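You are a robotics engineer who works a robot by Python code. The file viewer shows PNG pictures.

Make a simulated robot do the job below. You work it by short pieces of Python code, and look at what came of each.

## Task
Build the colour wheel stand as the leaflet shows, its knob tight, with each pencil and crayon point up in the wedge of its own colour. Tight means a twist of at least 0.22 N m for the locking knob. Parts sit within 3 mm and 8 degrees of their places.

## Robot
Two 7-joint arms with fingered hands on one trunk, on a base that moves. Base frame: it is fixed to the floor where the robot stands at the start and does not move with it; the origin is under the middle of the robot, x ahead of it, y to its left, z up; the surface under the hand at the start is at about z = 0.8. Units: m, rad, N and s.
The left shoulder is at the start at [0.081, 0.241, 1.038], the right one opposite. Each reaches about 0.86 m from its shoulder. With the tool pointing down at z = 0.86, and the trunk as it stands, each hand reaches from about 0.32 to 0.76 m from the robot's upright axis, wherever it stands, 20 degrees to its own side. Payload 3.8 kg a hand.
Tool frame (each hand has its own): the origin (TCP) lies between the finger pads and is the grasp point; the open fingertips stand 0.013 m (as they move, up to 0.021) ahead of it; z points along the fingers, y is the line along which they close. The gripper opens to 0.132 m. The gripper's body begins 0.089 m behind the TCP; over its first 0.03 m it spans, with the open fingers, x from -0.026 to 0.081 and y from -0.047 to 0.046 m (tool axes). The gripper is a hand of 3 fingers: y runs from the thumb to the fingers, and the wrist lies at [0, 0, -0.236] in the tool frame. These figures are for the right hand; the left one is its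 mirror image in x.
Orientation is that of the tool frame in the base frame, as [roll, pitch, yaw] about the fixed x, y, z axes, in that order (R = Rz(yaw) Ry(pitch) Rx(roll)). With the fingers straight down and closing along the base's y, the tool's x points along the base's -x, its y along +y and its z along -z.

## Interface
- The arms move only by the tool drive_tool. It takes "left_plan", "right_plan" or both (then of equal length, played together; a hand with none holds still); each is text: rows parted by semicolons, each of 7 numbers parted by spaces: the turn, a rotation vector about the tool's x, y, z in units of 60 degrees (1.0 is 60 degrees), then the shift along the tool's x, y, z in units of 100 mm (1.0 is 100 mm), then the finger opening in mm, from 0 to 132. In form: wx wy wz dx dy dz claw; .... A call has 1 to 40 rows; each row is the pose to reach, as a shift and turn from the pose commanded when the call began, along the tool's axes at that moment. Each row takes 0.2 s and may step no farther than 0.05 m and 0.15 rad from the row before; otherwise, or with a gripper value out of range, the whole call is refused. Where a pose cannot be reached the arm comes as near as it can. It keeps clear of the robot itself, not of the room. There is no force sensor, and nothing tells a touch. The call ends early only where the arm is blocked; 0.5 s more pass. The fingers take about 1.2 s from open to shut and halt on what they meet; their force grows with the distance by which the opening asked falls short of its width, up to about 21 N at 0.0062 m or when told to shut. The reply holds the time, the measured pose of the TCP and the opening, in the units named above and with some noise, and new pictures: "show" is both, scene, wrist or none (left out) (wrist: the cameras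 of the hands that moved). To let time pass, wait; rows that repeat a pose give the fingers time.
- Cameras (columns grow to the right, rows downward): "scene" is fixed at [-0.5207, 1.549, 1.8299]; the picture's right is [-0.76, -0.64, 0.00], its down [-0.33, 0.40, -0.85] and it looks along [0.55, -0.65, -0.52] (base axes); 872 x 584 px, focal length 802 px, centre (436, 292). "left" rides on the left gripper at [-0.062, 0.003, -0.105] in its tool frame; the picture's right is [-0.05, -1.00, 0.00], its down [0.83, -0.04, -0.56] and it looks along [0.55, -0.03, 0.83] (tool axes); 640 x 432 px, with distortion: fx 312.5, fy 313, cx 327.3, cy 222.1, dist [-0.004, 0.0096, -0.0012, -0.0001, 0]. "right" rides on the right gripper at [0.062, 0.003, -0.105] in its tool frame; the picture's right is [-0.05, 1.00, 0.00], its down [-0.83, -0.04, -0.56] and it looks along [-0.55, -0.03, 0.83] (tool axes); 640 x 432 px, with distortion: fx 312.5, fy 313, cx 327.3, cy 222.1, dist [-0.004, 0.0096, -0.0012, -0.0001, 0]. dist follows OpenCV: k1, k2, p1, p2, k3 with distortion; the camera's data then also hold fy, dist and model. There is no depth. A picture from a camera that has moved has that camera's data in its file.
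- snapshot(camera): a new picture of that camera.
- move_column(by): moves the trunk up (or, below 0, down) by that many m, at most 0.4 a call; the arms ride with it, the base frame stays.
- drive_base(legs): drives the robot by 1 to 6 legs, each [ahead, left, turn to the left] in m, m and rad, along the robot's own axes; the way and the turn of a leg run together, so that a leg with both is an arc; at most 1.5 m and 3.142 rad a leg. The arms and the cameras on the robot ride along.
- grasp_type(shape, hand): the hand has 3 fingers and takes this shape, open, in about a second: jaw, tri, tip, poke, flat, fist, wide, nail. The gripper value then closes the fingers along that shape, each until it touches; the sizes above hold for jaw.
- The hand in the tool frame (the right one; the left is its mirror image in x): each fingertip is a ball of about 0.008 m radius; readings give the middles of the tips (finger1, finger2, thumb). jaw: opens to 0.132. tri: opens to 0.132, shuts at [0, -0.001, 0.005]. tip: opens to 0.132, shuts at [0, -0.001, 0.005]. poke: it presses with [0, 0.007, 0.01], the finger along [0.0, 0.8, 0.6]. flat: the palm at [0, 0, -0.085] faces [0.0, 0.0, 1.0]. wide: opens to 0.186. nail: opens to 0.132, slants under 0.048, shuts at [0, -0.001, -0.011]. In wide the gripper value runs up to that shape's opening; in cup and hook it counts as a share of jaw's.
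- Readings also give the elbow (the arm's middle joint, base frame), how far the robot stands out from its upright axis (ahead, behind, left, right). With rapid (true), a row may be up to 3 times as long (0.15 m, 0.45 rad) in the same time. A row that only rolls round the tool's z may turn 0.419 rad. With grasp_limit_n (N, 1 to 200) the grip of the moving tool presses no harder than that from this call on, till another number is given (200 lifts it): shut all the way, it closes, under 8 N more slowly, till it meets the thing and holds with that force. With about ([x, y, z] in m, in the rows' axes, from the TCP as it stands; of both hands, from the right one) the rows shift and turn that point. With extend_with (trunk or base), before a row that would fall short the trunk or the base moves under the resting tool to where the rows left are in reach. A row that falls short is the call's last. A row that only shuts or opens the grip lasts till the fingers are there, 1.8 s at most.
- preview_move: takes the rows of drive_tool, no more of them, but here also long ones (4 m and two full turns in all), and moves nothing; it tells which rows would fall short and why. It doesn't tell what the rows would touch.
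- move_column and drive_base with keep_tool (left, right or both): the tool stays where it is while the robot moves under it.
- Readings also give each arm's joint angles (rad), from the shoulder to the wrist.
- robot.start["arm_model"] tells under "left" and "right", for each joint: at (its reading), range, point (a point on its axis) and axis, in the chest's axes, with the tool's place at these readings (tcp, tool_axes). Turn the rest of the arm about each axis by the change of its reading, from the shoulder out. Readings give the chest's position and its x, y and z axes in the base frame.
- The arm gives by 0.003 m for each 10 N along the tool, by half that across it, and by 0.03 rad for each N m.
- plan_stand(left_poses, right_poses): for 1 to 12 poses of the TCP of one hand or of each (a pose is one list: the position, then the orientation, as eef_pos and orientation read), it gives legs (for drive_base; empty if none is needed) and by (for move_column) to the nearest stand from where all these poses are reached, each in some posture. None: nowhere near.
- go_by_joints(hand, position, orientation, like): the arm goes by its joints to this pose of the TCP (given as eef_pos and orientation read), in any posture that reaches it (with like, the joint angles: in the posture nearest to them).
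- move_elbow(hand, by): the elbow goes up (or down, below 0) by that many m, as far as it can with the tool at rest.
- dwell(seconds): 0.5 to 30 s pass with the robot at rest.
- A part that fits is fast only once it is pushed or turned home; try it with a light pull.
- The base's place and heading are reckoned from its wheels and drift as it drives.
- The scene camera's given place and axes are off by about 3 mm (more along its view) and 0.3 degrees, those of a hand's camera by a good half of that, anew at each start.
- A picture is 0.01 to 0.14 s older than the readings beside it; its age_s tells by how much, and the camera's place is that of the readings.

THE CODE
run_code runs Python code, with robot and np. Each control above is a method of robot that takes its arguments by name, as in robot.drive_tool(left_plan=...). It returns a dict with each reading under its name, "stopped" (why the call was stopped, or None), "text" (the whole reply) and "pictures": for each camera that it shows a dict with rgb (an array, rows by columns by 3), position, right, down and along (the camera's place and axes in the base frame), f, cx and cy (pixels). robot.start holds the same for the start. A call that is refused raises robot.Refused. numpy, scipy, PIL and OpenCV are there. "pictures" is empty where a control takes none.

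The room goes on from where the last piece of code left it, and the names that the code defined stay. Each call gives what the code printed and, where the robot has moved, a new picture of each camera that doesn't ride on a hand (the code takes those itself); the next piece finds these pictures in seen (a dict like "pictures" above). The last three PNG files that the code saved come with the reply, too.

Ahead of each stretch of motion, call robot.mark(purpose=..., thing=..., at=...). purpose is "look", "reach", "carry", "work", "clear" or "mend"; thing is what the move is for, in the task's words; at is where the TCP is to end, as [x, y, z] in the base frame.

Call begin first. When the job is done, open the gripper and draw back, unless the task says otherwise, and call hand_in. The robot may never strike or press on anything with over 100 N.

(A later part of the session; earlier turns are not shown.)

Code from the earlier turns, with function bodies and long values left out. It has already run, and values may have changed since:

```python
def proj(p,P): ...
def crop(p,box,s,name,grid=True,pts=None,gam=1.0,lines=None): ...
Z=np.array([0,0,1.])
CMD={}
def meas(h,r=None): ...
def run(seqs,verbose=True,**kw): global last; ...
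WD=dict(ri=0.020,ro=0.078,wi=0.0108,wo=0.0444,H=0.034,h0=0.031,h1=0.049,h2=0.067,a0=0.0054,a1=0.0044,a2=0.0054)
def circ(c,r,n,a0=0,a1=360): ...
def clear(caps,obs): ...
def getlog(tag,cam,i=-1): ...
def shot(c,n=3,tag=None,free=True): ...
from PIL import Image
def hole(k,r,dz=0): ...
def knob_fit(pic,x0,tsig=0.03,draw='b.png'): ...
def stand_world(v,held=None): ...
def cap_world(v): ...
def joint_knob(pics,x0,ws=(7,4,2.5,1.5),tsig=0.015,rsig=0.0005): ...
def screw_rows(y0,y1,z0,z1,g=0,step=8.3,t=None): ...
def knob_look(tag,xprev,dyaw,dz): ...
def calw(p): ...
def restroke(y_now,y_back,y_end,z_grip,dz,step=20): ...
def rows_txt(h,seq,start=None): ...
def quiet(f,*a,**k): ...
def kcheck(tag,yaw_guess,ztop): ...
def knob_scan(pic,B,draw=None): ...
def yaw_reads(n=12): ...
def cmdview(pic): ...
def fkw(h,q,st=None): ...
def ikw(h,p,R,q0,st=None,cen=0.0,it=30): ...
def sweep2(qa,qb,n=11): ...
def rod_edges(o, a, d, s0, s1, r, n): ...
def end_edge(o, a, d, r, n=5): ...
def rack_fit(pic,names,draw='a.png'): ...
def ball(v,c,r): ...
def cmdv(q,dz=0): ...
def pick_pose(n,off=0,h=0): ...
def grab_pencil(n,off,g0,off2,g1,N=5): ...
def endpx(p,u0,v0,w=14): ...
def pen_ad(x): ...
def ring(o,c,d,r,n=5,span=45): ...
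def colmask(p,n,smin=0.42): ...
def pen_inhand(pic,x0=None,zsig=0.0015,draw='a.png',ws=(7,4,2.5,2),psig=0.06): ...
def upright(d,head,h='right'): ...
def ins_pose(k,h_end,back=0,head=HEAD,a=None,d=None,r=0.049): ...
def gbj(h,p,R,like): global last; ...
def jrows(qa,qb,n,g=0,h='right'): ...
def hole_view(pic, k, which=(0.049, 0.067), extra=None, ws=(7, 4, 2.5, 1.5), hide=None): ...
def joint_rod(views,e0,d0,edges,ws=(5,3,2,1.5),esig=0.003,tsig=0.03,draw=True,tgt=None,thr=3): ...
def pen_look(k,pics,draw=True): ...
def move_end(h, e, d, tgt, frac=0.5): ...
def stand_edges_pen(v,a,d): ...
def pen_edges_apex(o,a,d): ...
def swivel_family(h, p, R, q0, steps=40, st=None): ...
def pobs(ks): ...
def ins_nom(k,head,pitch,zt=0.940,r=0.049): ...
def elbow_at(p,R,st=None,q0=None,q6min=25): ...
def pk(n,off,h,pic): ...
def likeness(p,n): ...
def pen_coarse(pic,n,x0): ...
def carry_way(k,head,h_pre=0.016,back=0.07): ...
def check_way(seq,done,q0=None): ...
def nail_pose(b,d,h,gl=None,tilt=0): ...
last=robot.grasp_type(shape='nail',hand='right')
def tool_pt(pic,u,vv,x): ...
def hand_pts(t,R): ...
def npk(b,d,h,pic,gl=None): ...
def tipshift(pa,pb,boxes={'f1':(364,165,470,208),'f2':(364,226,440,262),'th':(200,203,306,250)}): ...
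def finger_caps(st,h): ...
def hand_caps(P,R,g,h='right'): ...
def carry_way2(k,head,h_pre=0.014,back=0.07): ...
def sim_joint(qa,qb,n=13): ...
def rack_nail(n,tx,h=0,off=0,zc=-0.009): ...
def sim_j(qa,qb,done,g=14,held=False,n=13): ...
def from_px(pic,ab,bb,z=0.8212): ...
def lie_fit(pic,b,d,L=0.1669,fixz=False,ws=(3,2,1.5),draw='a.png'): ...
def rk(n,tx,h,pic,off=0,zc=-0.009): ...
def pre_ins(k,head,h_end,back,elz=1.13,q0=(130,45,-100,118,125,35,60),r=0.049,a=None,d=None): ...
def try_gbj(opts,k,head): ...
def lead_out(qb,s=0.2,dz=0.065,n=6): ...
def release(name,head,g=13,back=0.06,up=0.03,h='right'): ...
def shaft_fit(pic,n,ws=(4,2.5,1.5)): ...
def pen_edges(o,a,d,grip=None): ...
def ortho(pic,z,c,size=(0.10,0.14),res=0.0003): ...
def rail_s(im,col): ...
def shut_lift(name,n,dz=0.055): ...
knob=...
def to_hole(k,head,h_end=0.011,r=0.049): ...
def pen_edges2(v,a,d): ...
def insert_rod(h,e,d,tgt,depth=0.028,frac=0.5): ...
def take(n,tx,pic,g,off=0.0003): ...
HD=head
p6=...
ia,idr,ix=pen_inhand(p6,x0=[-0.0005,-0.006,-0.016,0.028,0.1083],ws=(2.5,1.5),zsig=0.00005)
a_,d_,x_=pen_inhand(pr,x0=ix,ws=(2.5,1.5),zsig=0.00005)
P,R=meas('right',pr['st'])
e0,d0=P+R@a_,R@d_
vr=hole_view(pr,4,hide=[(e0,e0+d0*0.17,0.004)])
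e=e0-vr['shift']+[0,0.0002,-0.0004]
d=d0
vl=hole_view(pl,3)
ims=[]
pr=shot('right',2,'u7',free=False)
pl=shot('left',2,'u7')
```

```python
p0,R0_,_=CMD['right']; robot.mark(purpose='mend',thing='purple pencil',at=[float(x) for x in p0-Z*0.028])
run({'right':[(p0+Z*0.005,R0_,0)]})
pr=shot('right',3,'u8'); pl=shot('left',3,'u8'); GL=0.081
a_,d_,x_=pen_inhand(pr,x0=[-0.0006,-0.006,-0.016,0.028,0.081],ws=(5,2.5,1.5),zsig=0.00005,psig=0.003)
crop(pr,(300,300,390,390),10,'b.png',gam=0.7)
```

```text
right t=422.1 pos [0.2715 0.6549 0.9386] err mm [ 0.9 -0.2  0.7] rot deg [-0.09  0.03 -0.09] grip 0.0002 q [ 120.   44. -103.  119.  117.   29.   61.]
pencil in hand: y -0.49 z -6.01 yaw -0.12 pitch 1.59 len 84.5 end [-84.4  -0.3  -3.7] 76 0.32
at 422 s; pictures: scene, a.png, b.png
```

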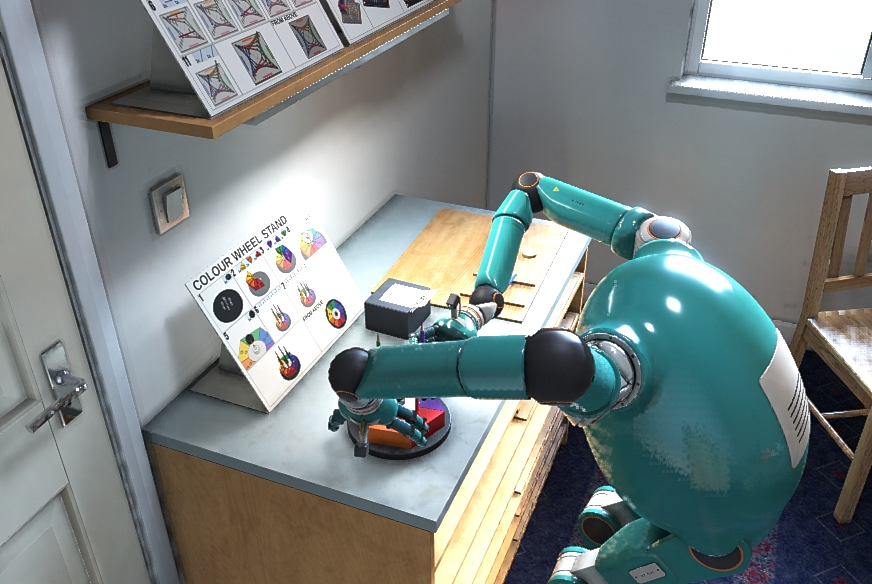

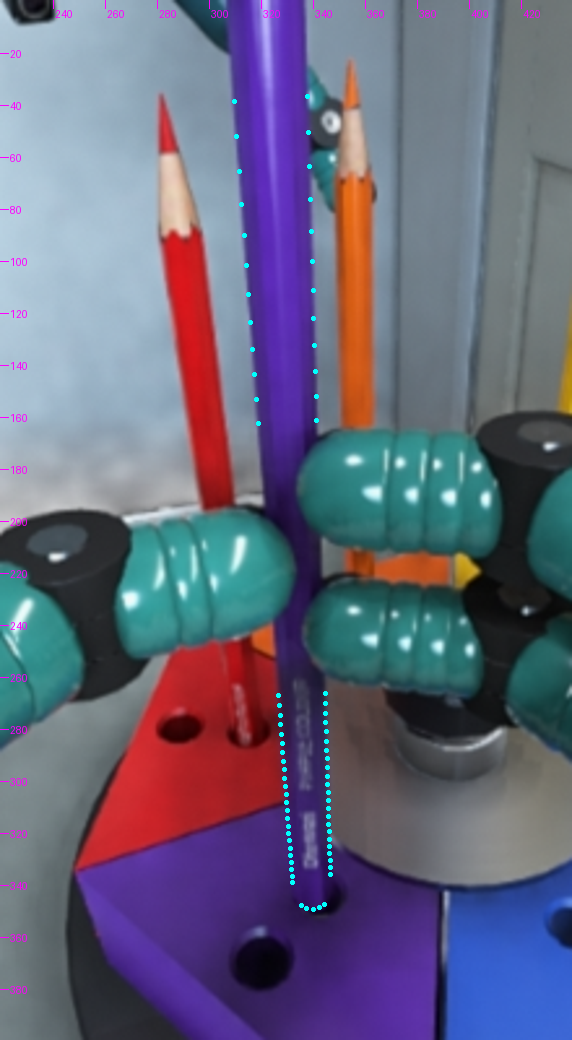

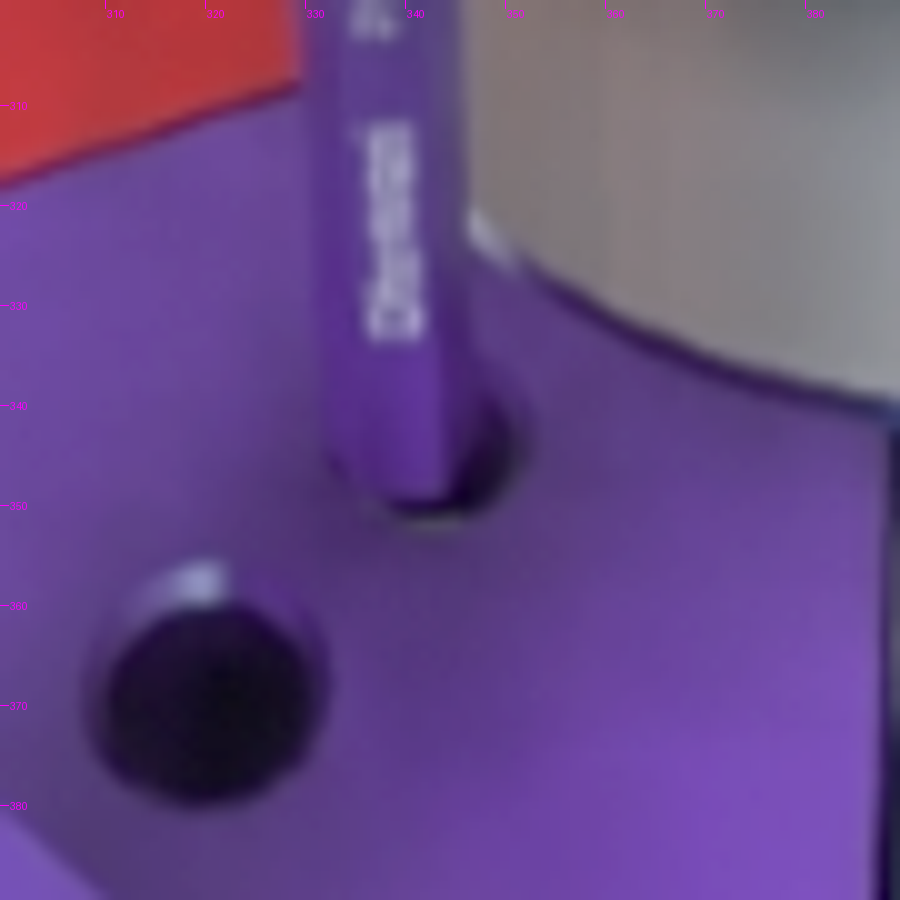

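```python
u7=getlog('u7','right'); ims=[]
def end_on_ray(pic,k,x0,zend):
    a_,d_,x_=pen_inhand(pic,x0=x0,ws=(4,2.5,1.5),zsig=0.00005,psig=0.003,draw=None)
    P,R=meas('right',pic['st']); e0,d0=P+R@a_,R@d_
    v=hole_view(pic,k,hide=[(e0,e0+d0*0.17,0.004)],extra=[circ(hole(5,0.049,-0.0008),WD['a1'],16),circ(hole(3,0.067,-0.0008),WD['a2'],16)]); e0=e0-v['shift']; o=v['position']
    print('as fitted',((e0-hole(k,0.049))*1e3).round(2),v['hfit'],(v['shift']*1e3).round(1))
    e1=o+(e0-o)*(zend-o[2])/(e0[2]-o[2]); print('at height',((e1-hole(k,0.049))*1e3).round(2),'in hand',(R.T@(e1+v['shift']-P)*1e3).round(1))
    X=np.vstack([pen_edges2(v,e1,d0)[0],circ(hole(k,0.049,-0.0008),WD['a1'],16)[0],circ(hole(k,0.067,-0.0008),WD['a2'],16)[0]]); c=proj(v,e1)[0].round().astype(int)
    crop(v,(c[0]-35,c[1]-35,c[0]+35,c[1]+45),8,'t.png',pts=proj(v,X),gam=0.7); ims.append(np.array(Image.open('t.png'))); return e1,d0
e7,d7=end_on_ray(u7,4,[-0.0005,-0.006,0,0.028,0.084],hole(4,0.049)[2])
e8,d8=end_on_ray(pr,4,[-0.0005,-0.006,0,0.028,0.084],hole(4,0.049)[2]+0.004)
Image.fromarray(np.hstack(ims)).save('a.png')
pl7=getlog('u7','left'); crop(pl7,(245,330,295,410),8,'t.png',gam=0.7); i1=np.array(Image.open('t.png')); crop(pl,(245,330,295,410),8,'t.png',gam=0.7); Image.fromarray(np.hstack([i1,np.array(Image.open('t.png'))])).save('b.png')
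```

```text
pencil in hand: y -0.55 z -6.01 yaw -0.48 pitch 1.62 len 83.7 end [-83.6   0.1  -3.6] 75 0.3
as fitted [-1.09 -0.91 -0.26] (51, 0.69) [ 1.1 -1.7 -2.2]
at height [-1.06 -1.08  0.  ] in hand [-83.4   0.1  -3.8]
pencil in hand: y -0.49 z -6.01 yaw -0.12 pitch 1.59 len 84.5 end [-84.5  -0.3  -3.7] 76 0.33
as fitted [-1.92 -0.57  1.37] (52, 0.72) [ 1.3 -2.1 -1. ]
at height [-1.64 -2.27  4.  ] in hand [-81.9  -0.3  -5.5]
at 422 s; pictures: a.png, t.png, b.png
```

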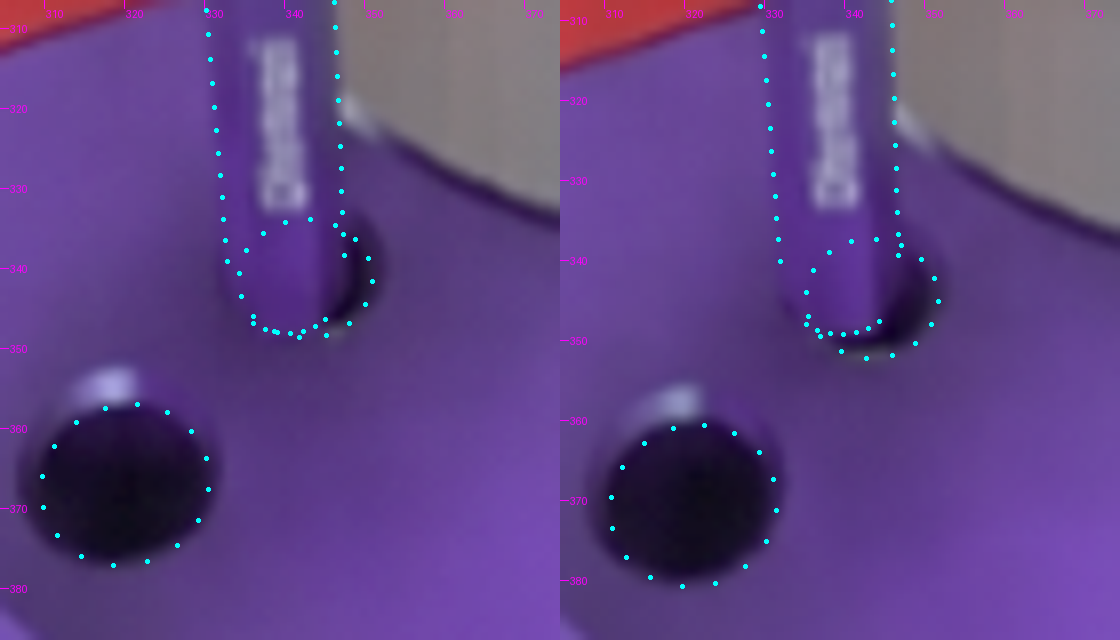

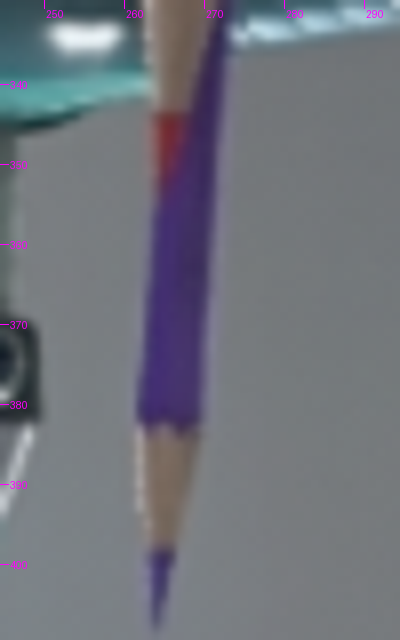

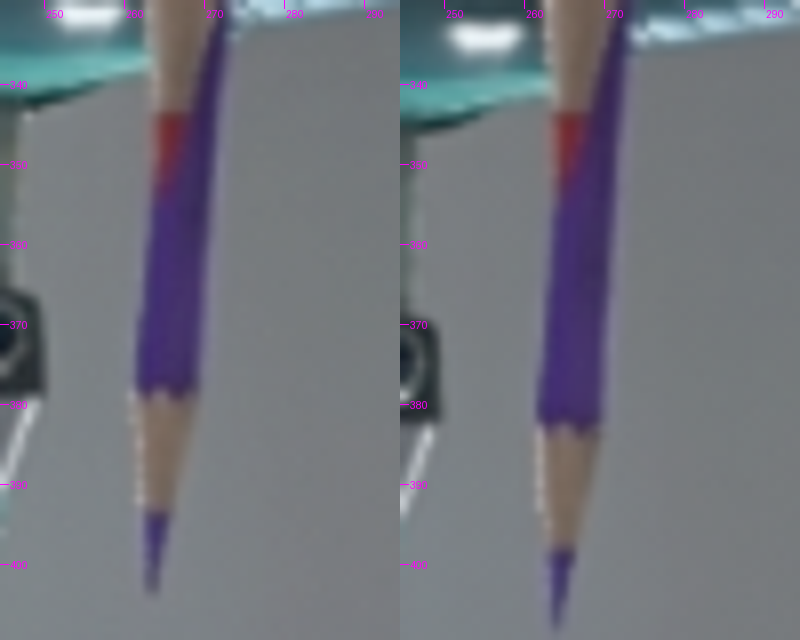

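```python
p0,R0_,_=CMD['right']; run({'right':[(p0+[0.0018,0.0016,0],R0_,0)]})
pr=shot('right',3,'u9'); pl=shot('left',3,'u9'); ims=[]
e9,d9=end_on_ray(pr,4,[-0.0005,-0.006,0,0.028,0.084],hole(4,0.049)[2]+0.0029)
crop(pr,(310,315,380,385),8,'t.png',gam=0.7); Image.fromarray(np.vstack([ims[0],np.array(Image.open('t.png'))])).save('a.png')
def tip_row(p,box=(255,388,275,400)):
    g=p['rgb'][box[1]:box[3]+8,262:267].astype(float); return g
print([ (np.argmin(np.gradient(p['rgb'][386:404,263:266,0].astype(float).mean(1)))+386) for p in (pl7,getlog('u8','left'),pl)])
vl=calw(pl); X=hole(4,0.049,0.167); print(proj(vl,X),proj(vl,X+Z*0.003))
```

```text
right t=422.5 pos [0.2734 0.6574 0.9392] err mm [1.  0.7 1.3] rot deg [-0.19  0.1   0.02] grip 0.0002 q [ 120.   44. -103.  118.  117.   28.   61.]
pencil in hand: y -0.46 z -6.01 yaw -0.12 pitch 1.58 len 85.3 end [-85.3  -0.3  -3.7] 77 0.34
as fitted [-0.15  0.33  1.48] (50, 0.54) [ 1.6 -1.1 -1.8]
at height [ 0.   -0.58  2.9 ] in hand [-83.9  -0.3  -4.6]
[np.int64(393), np.int64(398), np.int64(397)]
[[263.3007 393.7042]] [[262.8848 397.7178]]
at 423 s; pictures: scene, t.png, a.png
```

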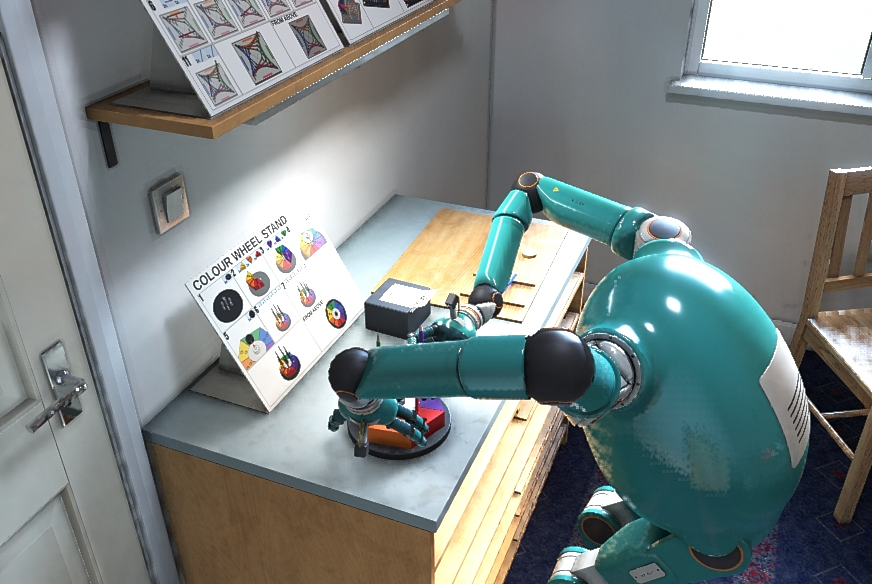

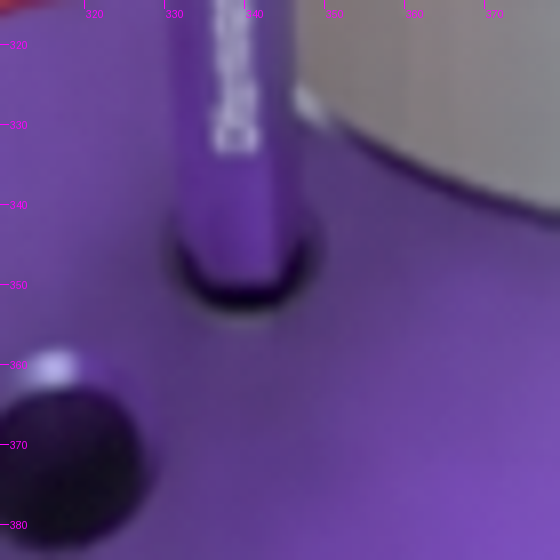

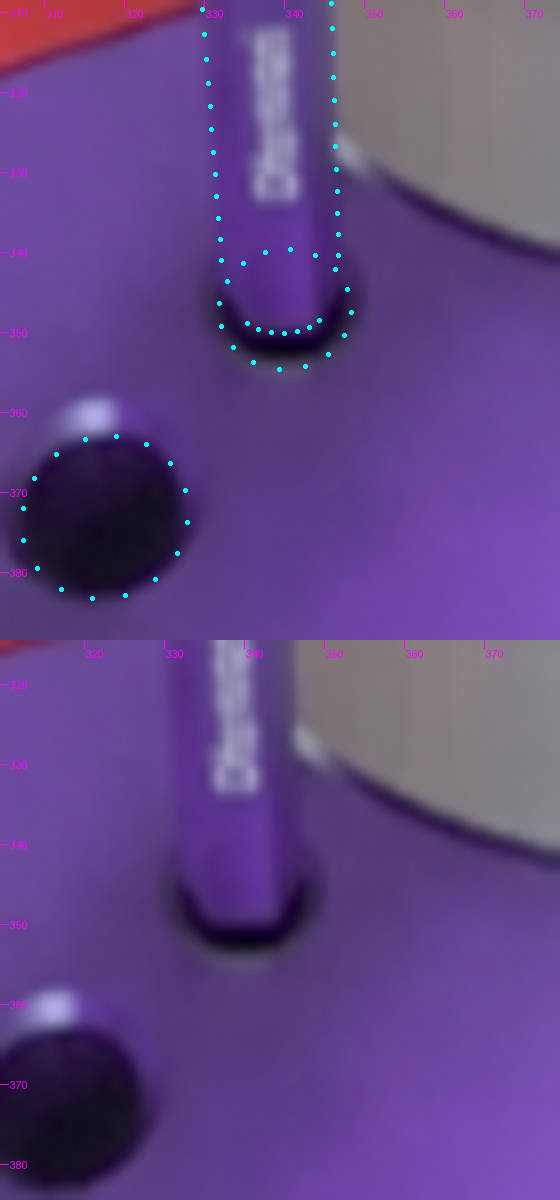

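```python
p0,R0_,_=CMD['right']; p1_=p0+[0.0,0.0007,0]
run({'right':[(p1_-Z*z,R0_,0) for z in (0.0015,0.0045,0.008)]})
pr=shot('right',3,'u10',free=False); pl=shot('left',3,'u10')
crop(pr,(310,290,380,370),8,'a.png',gam=0.7); print(np.argmin(np.gradient(pl['rgb'][380:404,263:266,0].astype(float).mean(1)))+380)
```

```text
right t=423.4 pos [0.2745 0.6585 0.9311] err mm [2.1 1.1 1.2] rot deg [-0.14  0.08  0.02] grip 0.0002 q [ 119.   44. -103.  117.  116.   29.   61.]
388
at 423 s; pictures: scene, a.png
```

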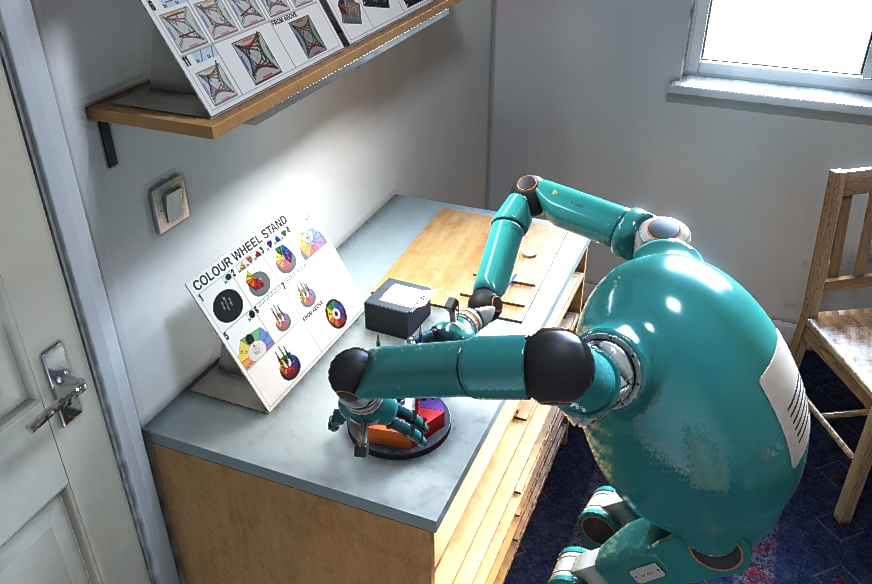

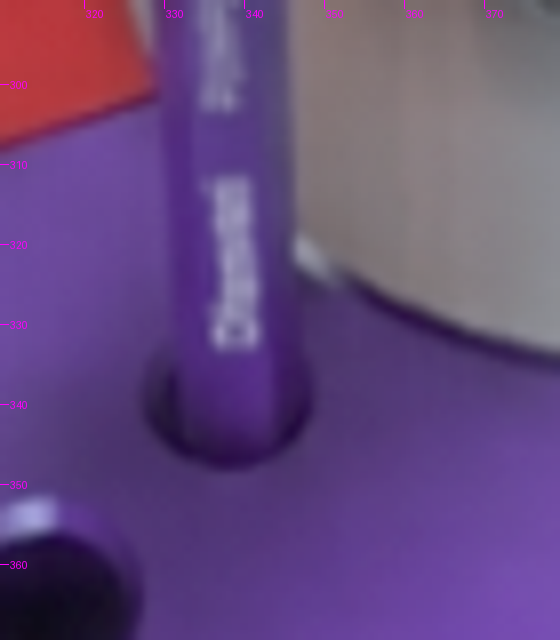

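```python
p0,R0_,_=CMD['right']; robot.mark(purpose='carry',thing='purple pencil',at=[float(x) for x in p0-Z*0.02])
run({'right':[(p0-Z*z-[0.0003,0,0],R0_,0) for z in (0.006,0.014,0.020)]},verbose=False)
release('purple pencil',HD,14,0.055,0.045)
pl=shot('left',2,'u11'); crop(pl,(220,120,420,400),3.4,'b.png',gam=0.7)
pr=shot('right',2,'u11'); Image.fromarray(pr['rgb']).resize((1280,864)).save('a.png')
GLN=GL=0.11
qa=np.array(last['right_joint angles']); pH,RH=rack_nail('blue',0,0.045); qb,e_,m=ikw('right',pH,RH,np.radians([117,95,-85,112,104,-80,-145]),it=60); print(np.degrees(qb).round(0),m)
sim_j(qa,qb,[0,1,2,3,4],n=11)
```

```text
right t=426.6 pos [0.2797 0.6031 0.9546] err mm [ 0.9  0.3 -0.3] rot deg [-0.15  0.06 -0.04] grip 0.0124 q [ 120.   55. -103.  126.  110.   26.   66.]
[ 121.   96.  -91.  116.  102.  -80. -138.] 0.4821423313970046
0.00 [0.281 0.602 0.953] off 0.00 low 0.922 box 9.000 stand 9.000 pens 50 el [0.37 0.11 1.09]
0.10 [0.302 0.584 0.93 ] off 0.02 low 0.907 box 9.000 stand 9.000 pens 70 el [0.36 0.08 1.1 ]
0.20 [0.324 0.559 0.908] off 0.04 low 0.876 box 9.000 stand 9.000 pens 99 el [0.36 0.06 1.1 ]
0.30 [0.348 0.527 0.887] off 0.06 low 0.854 box 9.000 stand 9.000 pens 132 el [0.35 0.04 1.11]
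0.40 [0.372 0.489 0.869] off 0.07 low 0.840 box 9.000 stand 9.000 pens 166 el [0.34 0.02 1.11]
0.50 [0.394 0.444 0.855] off 0.08 low 0.834 box 9.000 stand 9.000 pens 209 el [0.32 0.   1.12]
0.60 [0.412 0.392 0.844] off 0.08 low 0.834 box 9.000 stand 9.000 pens 257 el [ 0.31 -0.01  1.12]
0.70 [0.426 0.336 0.839] off 0.08 low 0.839 box 9.000 stand 9.000 pens 306 el [ 0.3  -0.03  1.13]
0.80 [0.434 0.277 0.84 ] off 0.06 low 0.840 box 9.000 stand 9.000 pens 363 el [ 0.28 -0.05  1.13]
0.90 [0.436 0.215 0.845] off 0.03 low 0.847 box 9.000 stand 9.000 pens 427 el [ 0.26 -0.06  1.13]
1.00 [0.429 0.153 0.857] off 0.00 low 0.861 box 9.000 stand 9.000 pens 481 el [ 0.25 -0.08  1.14]
at 427 s; pictures: scene, b.png, a.png
```

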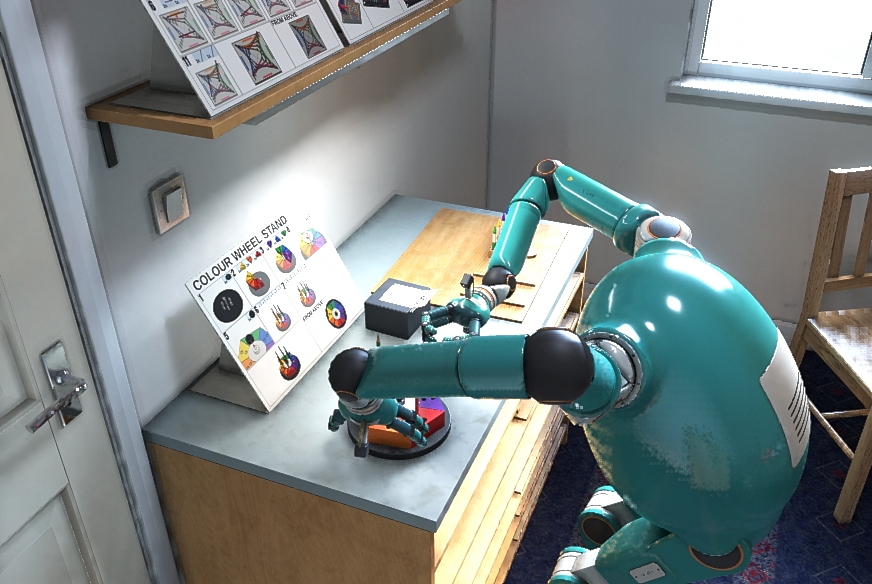

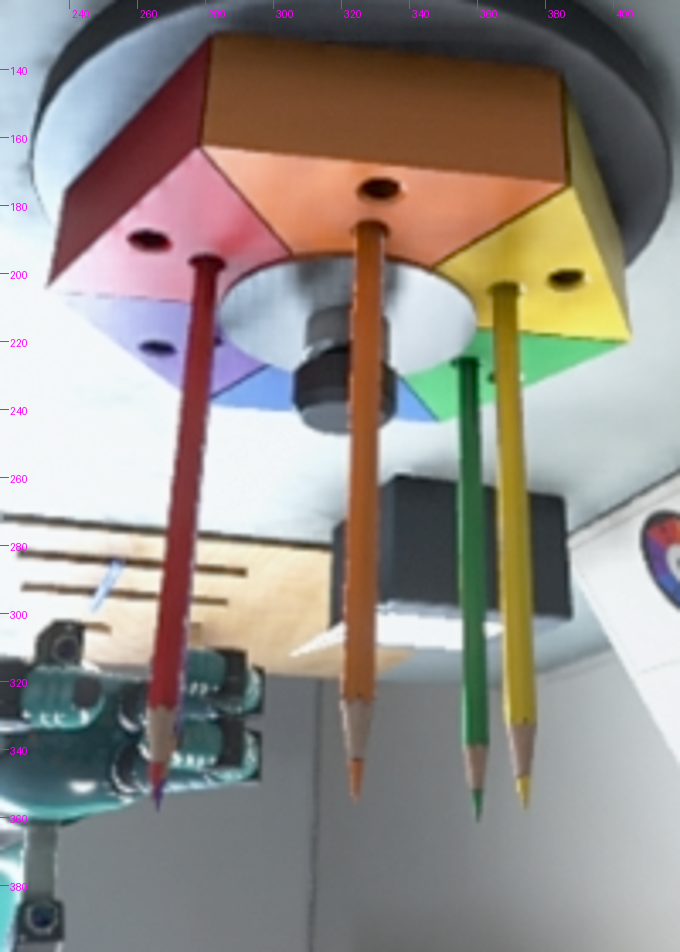

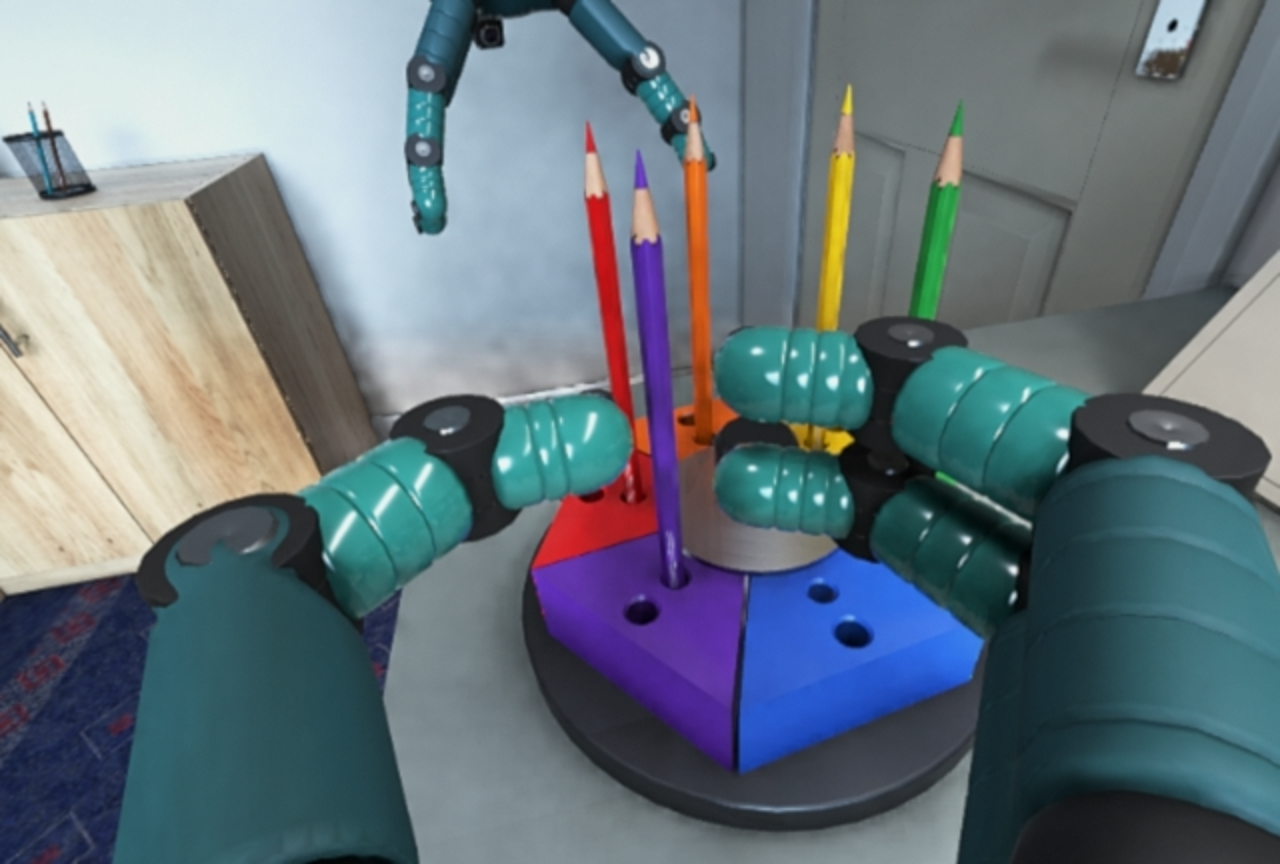

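```python
pH,RH=rack_nail('blue',0,0.04); qb,e_,m=ikw('right',pH,RH,qb,it=60)
robot.mark(purpose='reach',thing='blue pencil',at=[float(x) for x in rack_nail('blue',0)[0]])
gbj('right',pH,RH,qb)
p1=shot('right',4,'b1'); pts=shaft_fit(p1,'blue'); crop(p1,(160,0,520,400),2.4,'a.png',pts=pts)
```

```text
right t=431.2 pos [0.4287 0.1528 0.8526] err mm [-0.7 -0.6  0.9] rot deg [ 0.32 -0.07  0.08] grip 0.0124 q [ 116.   96.  -87.  116.  101.  -80. -138.]
blue [0.76 1.03] yaw -0.12 u at grip 0.4564 85 0.25
at 431 s; pictures: scene, a.png
```

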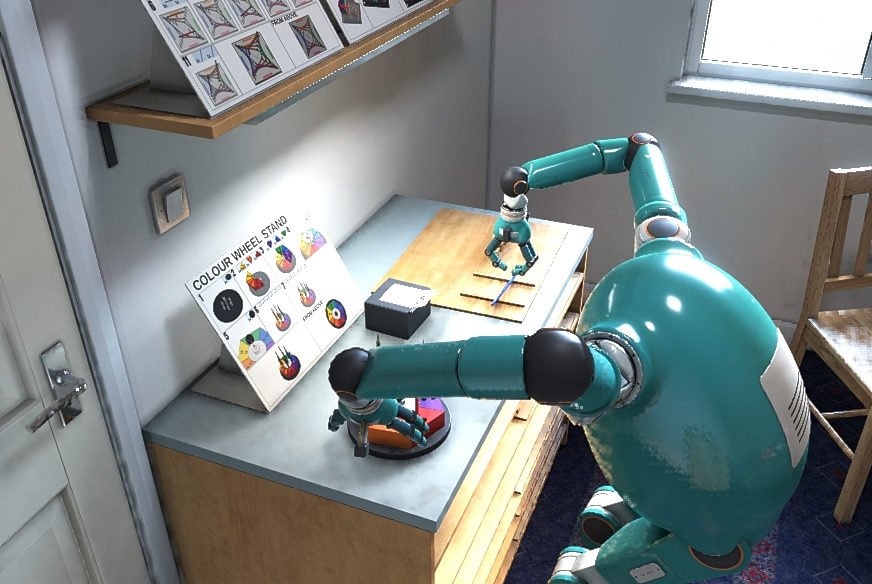

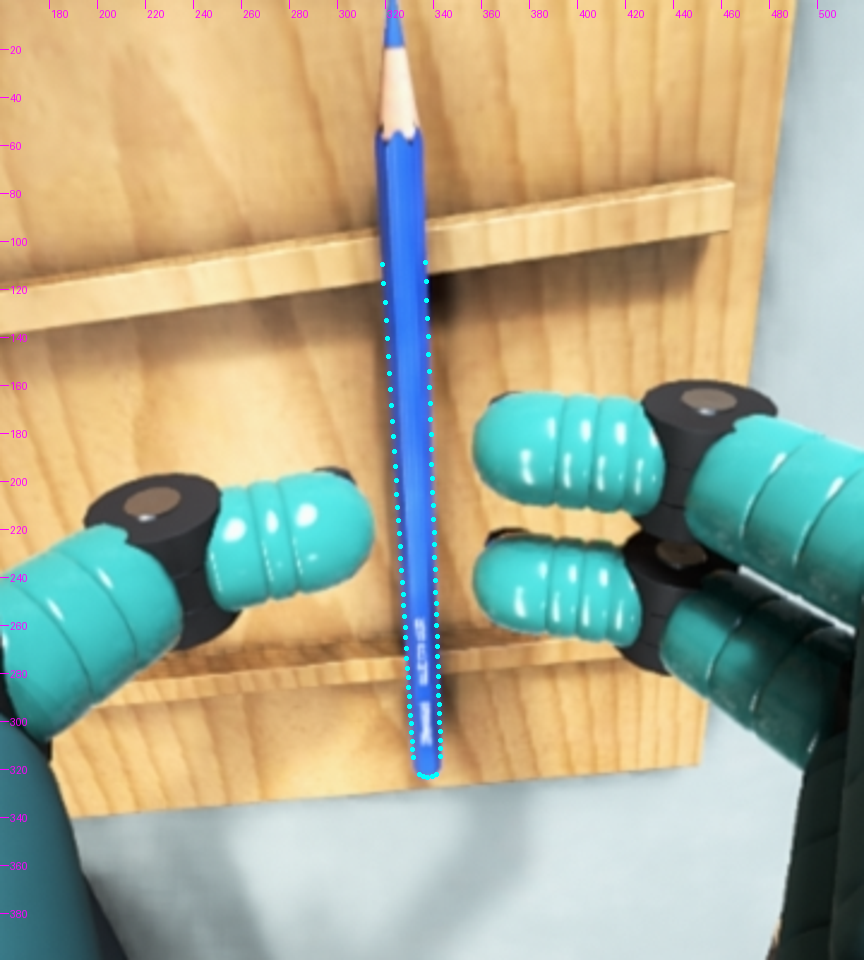

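```python
GLN=GL=0.107
ia,idr,ix=take('blue',0,p1,14)
qa=np.array(last['right_joint angles'])
pa_,Ra_,qb=pre_ins(5,92,0.04,0.02,1.13); sim_j(qa,qb,[0,1,2,3,4],g=4,held=True,n=11)
p,R=ins_pose(5,-0.028,0,92); print(np.degrees(qb).round(0),clear(hand_caps(p,R,14),pobs([0,1,2,3,4])+knob))
```

```text
right t=435.3 pos [0.4142 0.2694 0.937 ] err mm [-0.8 -0.6  2. ] rot deg [ 0.12  0.01 -0.07] grip 0.0017 q [129.  80. -82. 113. 109. -91. -97.]
[[ 0.0125  0.0082 -0.0114]
 [-0.0123  0.0082 -0.0111]
 [ 0.0003 -0.0096 -0.012 ]]
coarse [ 1.3741 -0.0005 -0.2     0.5   ]
pencil in hand: y -0.02 z -9.05 yaw -0.11 pitch 0.95 len 107.3 end [-107.3    0.2   -7.3] 82 0.2
0.00 [0.416 0.269 0.94 ] off 0.00 low 0.943 box 9.000 stand 9.000 pens 312 el [ 0.3  -0.01  1.16]
0.10 [0.413 0.325 0.926] off 0.03 low 0.922 box 9.000 stand 9.000 pens 280 el [0.31 0.   1.16]
0.20 [0.405 0.38  0.918] off 0.04 low 0.907 box 0.947 stand 9.000 pens 253 el [0.32 0.02 1.16]
0.30 [0.394 0.431 0.915] off 0.05 low 0.903 box 0.945 stand 9.000 pens 211 el [0.33 0.03 1.16]
0.40 [0.38  0.478 0.918] off 0.06 low 0.905 box 9.000 stand 9.000 pens 173 el [0.34 0.05 1.15]
0.50 [0.367 0.519 0.926] off 0.06 low 0.905 box 9.000 stand 9.000 pens 136 el [0.34 0.06 1.15]
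0.60 [0.353 0.555 0.937] off 0.05 low 0.909 box 9.000 stand 9.000 pens 91 el [0.35 0.07 1.15]
0.70 [0.341 0.585 0.951] off 0.04 low 0.894 box 9.000 stand 9.000 pens 56 el [0.35 0.09 1.15]
0.80 [0.331 0.609 0.967] off 0.03 low 0.883 box 9.000 stand 0.978 pens 43 el [0.36 0.1  1.14]
0.90 [0.324 0.626 0.984] off 0.01 low 0.881 box 9.000 stand 0.963 pens 39 el [0.36 0.12 1.14]
1.00 [0.32  0.636 1.001] off 0.00 low 0.890 box 9.000 stand 0.890 pens 25 el [0.37 0.13 1.14]
[ 129.   52. -105.  120.  120.   28.   67.] (np.float64(0.002732757310840961), 7, 4)
at 435 s; pictures: scene, a.png
```

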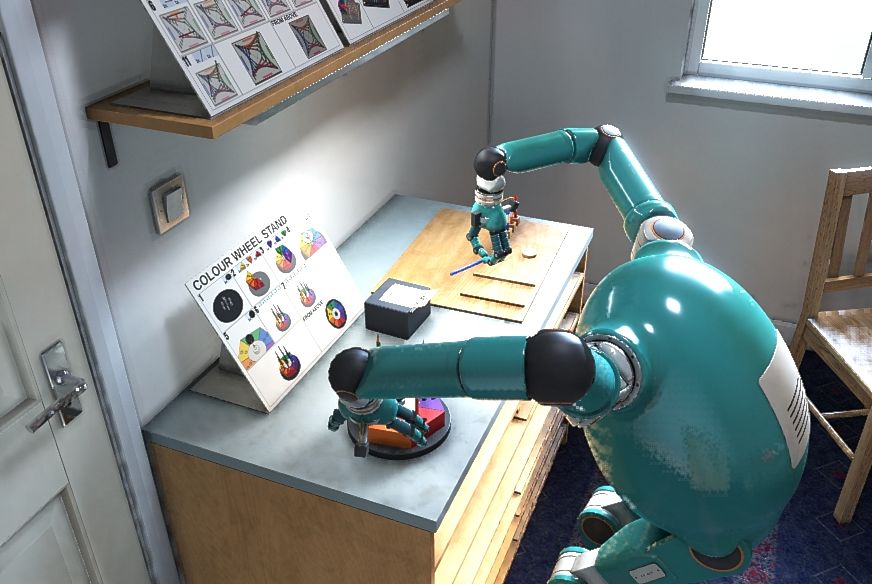

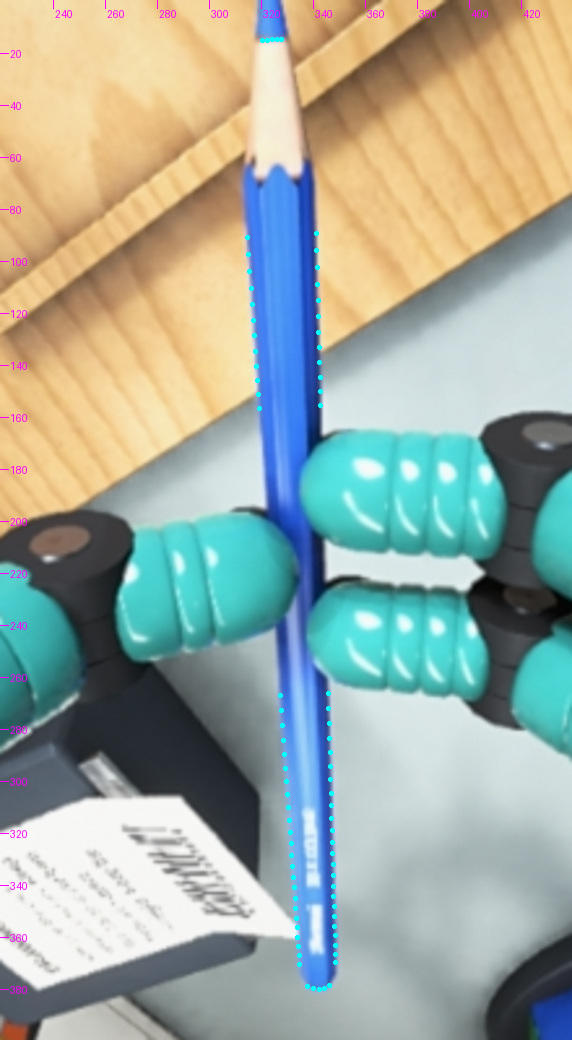

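```python
res=None
for head in (98,95,92,88):
    res=try_gbj([(0.04,0.02,1.14),(0.05,0.03,1.13)],5,head)
    if res: break
HD=head
if res:
    p6=shot('right',3,'b5'); print(np.array(last['right_fingertips']),last['right_elbow'])
    x0=ix.copy(); x0[1]=-0.0062; x0[3]=0.01; x0[4]+=0.0003
    ia,idr,ix=pen_inhand(p6,x0=x0,ws=(4,2.5,1.5),zsig=0.00005)
```

```text
refused 0.04 0.02 1.14 it found no way there; nothing moved
refused 0.05 0.03 1.13 it found no way there; nothing moved
refused 0.04 0.02 1.14 it found no way there; nothing moved
refused 0.05 0.03 1.13 it found no way there; nothing moved
refused 0.04 0.02 1.14 it found no way there; nothing moved
refused 0.05 0.03 1.13 it found no way there; nothing moved
right t=440.8 pos [0.3198 0.6361 1.0005] err mm [ 0.3 -0.  -0.7] rot deg [-0.28  0.12 -0.08] grip 0.0005 q [ 127.   52. -101.  123.  134.   30.   51.]
ok 0.04 0.02 1.14
[[ 0.0125  0.0082 -0.0114]
 [-0.0123  0.0082 -0.0111]
 [ 0.0003 -0.0096 -0.012 ]] [0.364, 0.1339, 1.1244]
pencil in hand: y -0.11 z -6.21 yaw 0.29 pitch 0.56 len 107.7 end [-107.7   -0.7   -5.2] 82 0.38
at 441 s; pictures: scene, a.png
```

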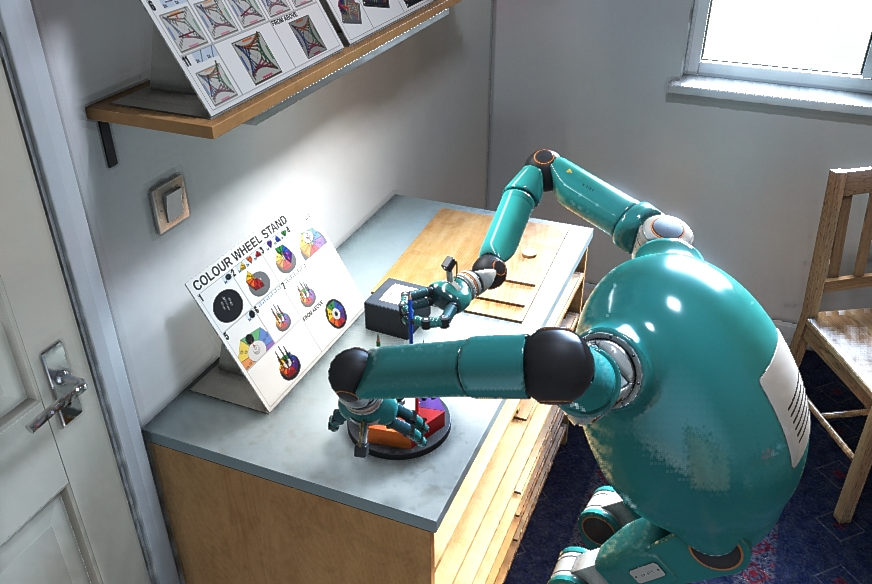

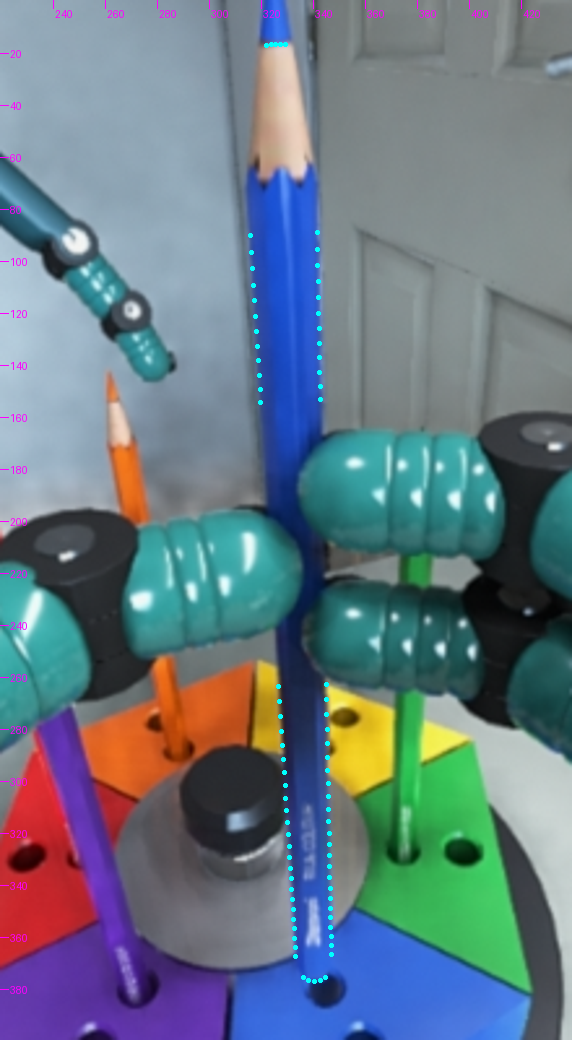

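```python
HD=96; to_hole(5,HD,0.0035)
pr=shot('right',3,'b6'); pl=shot('left',3,'b6')
def right_look(pic,k,x0,r=0.049,extra=None,pl=None):
    a_,d_,x_=pen_inhand(pic,x0=x0,ws=(2.5,1.5),zsig=0.00005,draw=None)
    P,R=meas('right',pic['st']); e0,d0=P+R@a_,R@d_
    v=hole_view(pic,k,hide=[(e0,e0+d0*0.17,0.004)],extra=extra); e0=e0-v['shift']
    print('end-hole',((e0-hole(k,r))*1e3).round(2),np.degrees(d0[:2]).round(2),(v['shift']*1e3).round(1),v['hfit'])
    X=np.vstack([pen_edges2(v,e0,d0)[0],circ(hole(k,0.049,-0.0008),WD['a1'],16)[0],circ(hole(k,0.067,-0.0008),WD['a2'],16)[0]]); c=proj(v,e0)[0].round().astype(int)
    out=[]
    for pts in (proj(v,X),None):
        crop(v,(c[0]-30,c[1]-30,c[0]+35,c[1]+45),8,'t.png',pts=pts,gam=0.7); out.append(np.array(Image.open('t.png')))
    Image.fromarray(np.hstack(out)).save('a.png'); return e0,d0
e,d=right_look(pr,5,ix)
vl=hole_view(pl,2); crop(pl,(290,330,350,420),8,'b.png',gam=0.7,pts=proj(vl,pen_edges2(vl,e,d)[0]))
```

```text
right t=441.7 pos [0.3189 0.6542 0.9647] err mm [-0.4  0.9 -0.5] rot deg [ 0.07  0.12 -0.12] grip 0.0005 q [110.  48. -88. 113. 106.  15.  67.]
[0.3724, 0.1325, 1.0439]
pencil in hand: y -0.23 z -6.21 yaw 0.30 pitch 0.67 len 107.6 end [-107.6   -0.8   -4.9] 82 0.3
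end-hole [-0.68  0.86  5.44] [ 0.07 -0.18] [ 1.3 -1.1 -1.9] (7, 0.7)
at 442 s; pictures: scene, t.png, a.png, b.png
```

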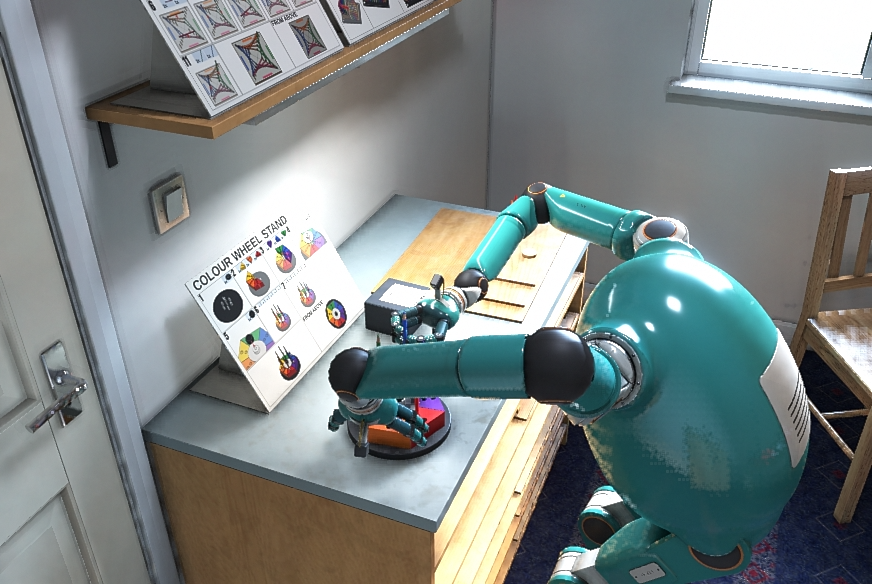

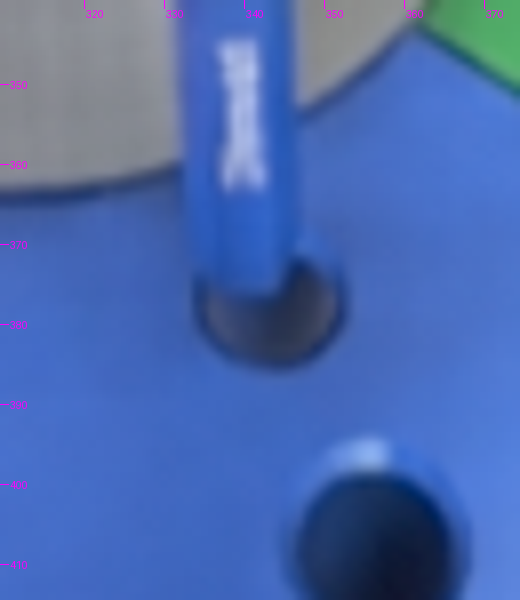

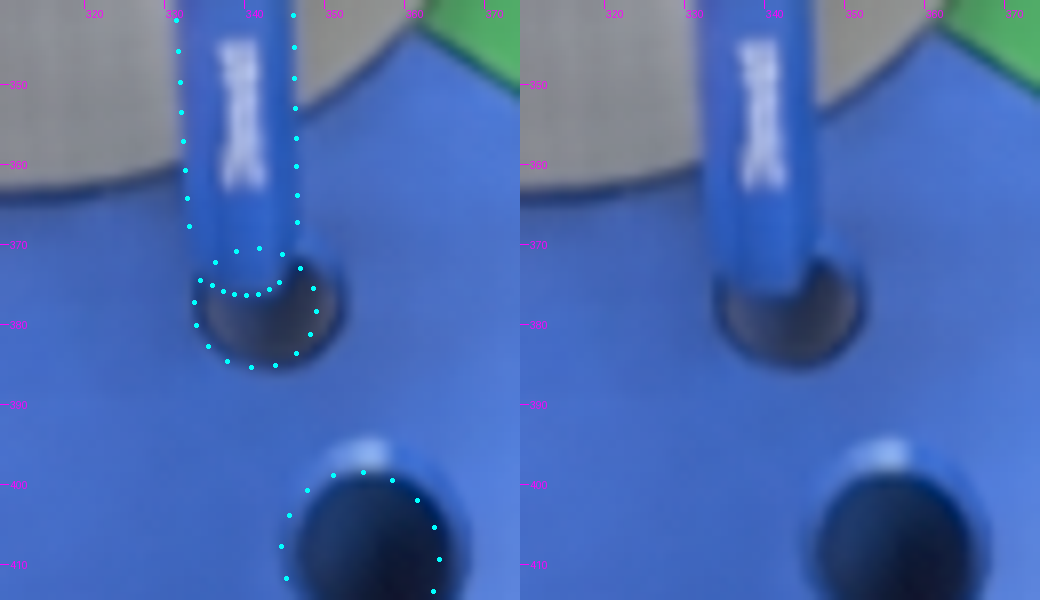

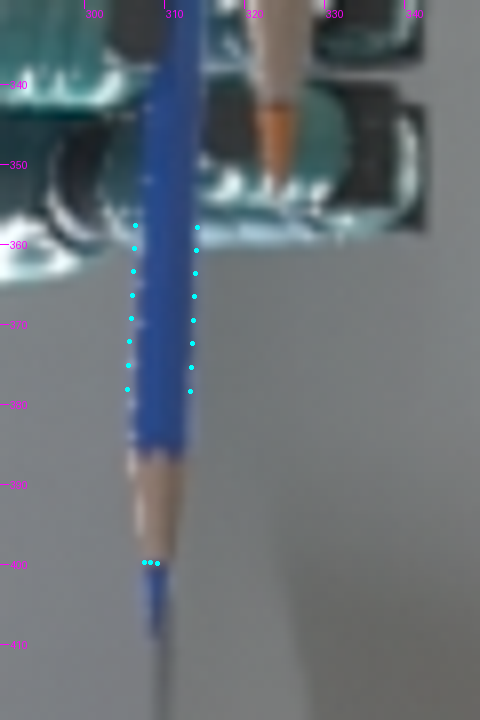

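```python
p0,R0_,_=CMD['right']; run({'right':[(p0+[0.0017,-0.0003,-0.0028],R0_,0)]})
pr=shot('right',3,'b7'); pl=shot('left',3,'b7')
e,d=right_look(pr,5,ix)
vl=hole_view(pl,2); crop(pl,(290,330,350,420),8,'b.png',gam=0.7,pts=proj(vl,pen_edges2(vl,e,d)[0]))
```

```text
right t=442.1 pos [0.3205 0.6526 0.9612] err mm [-0.5 -0.4 -1.2] rot deg [ 0.04  0.22 -0.18] grip 0.0005 q [109.  48. -87. 112. 105.  14.  68.]
pencil in hand: y -0.22 z -6.21 yaw 0.30 pitch 0.75 len 107.6 end [-107.6   -0.8   -4.8] 82 0.34
end-hole [1.31 0.1  2.03] [ 0.18 -0.2 ] [ 0.4 -1.1 -1.7] (6, 0.54)
at 442 s; pictures: scene, t.png, a.png, b.png
```

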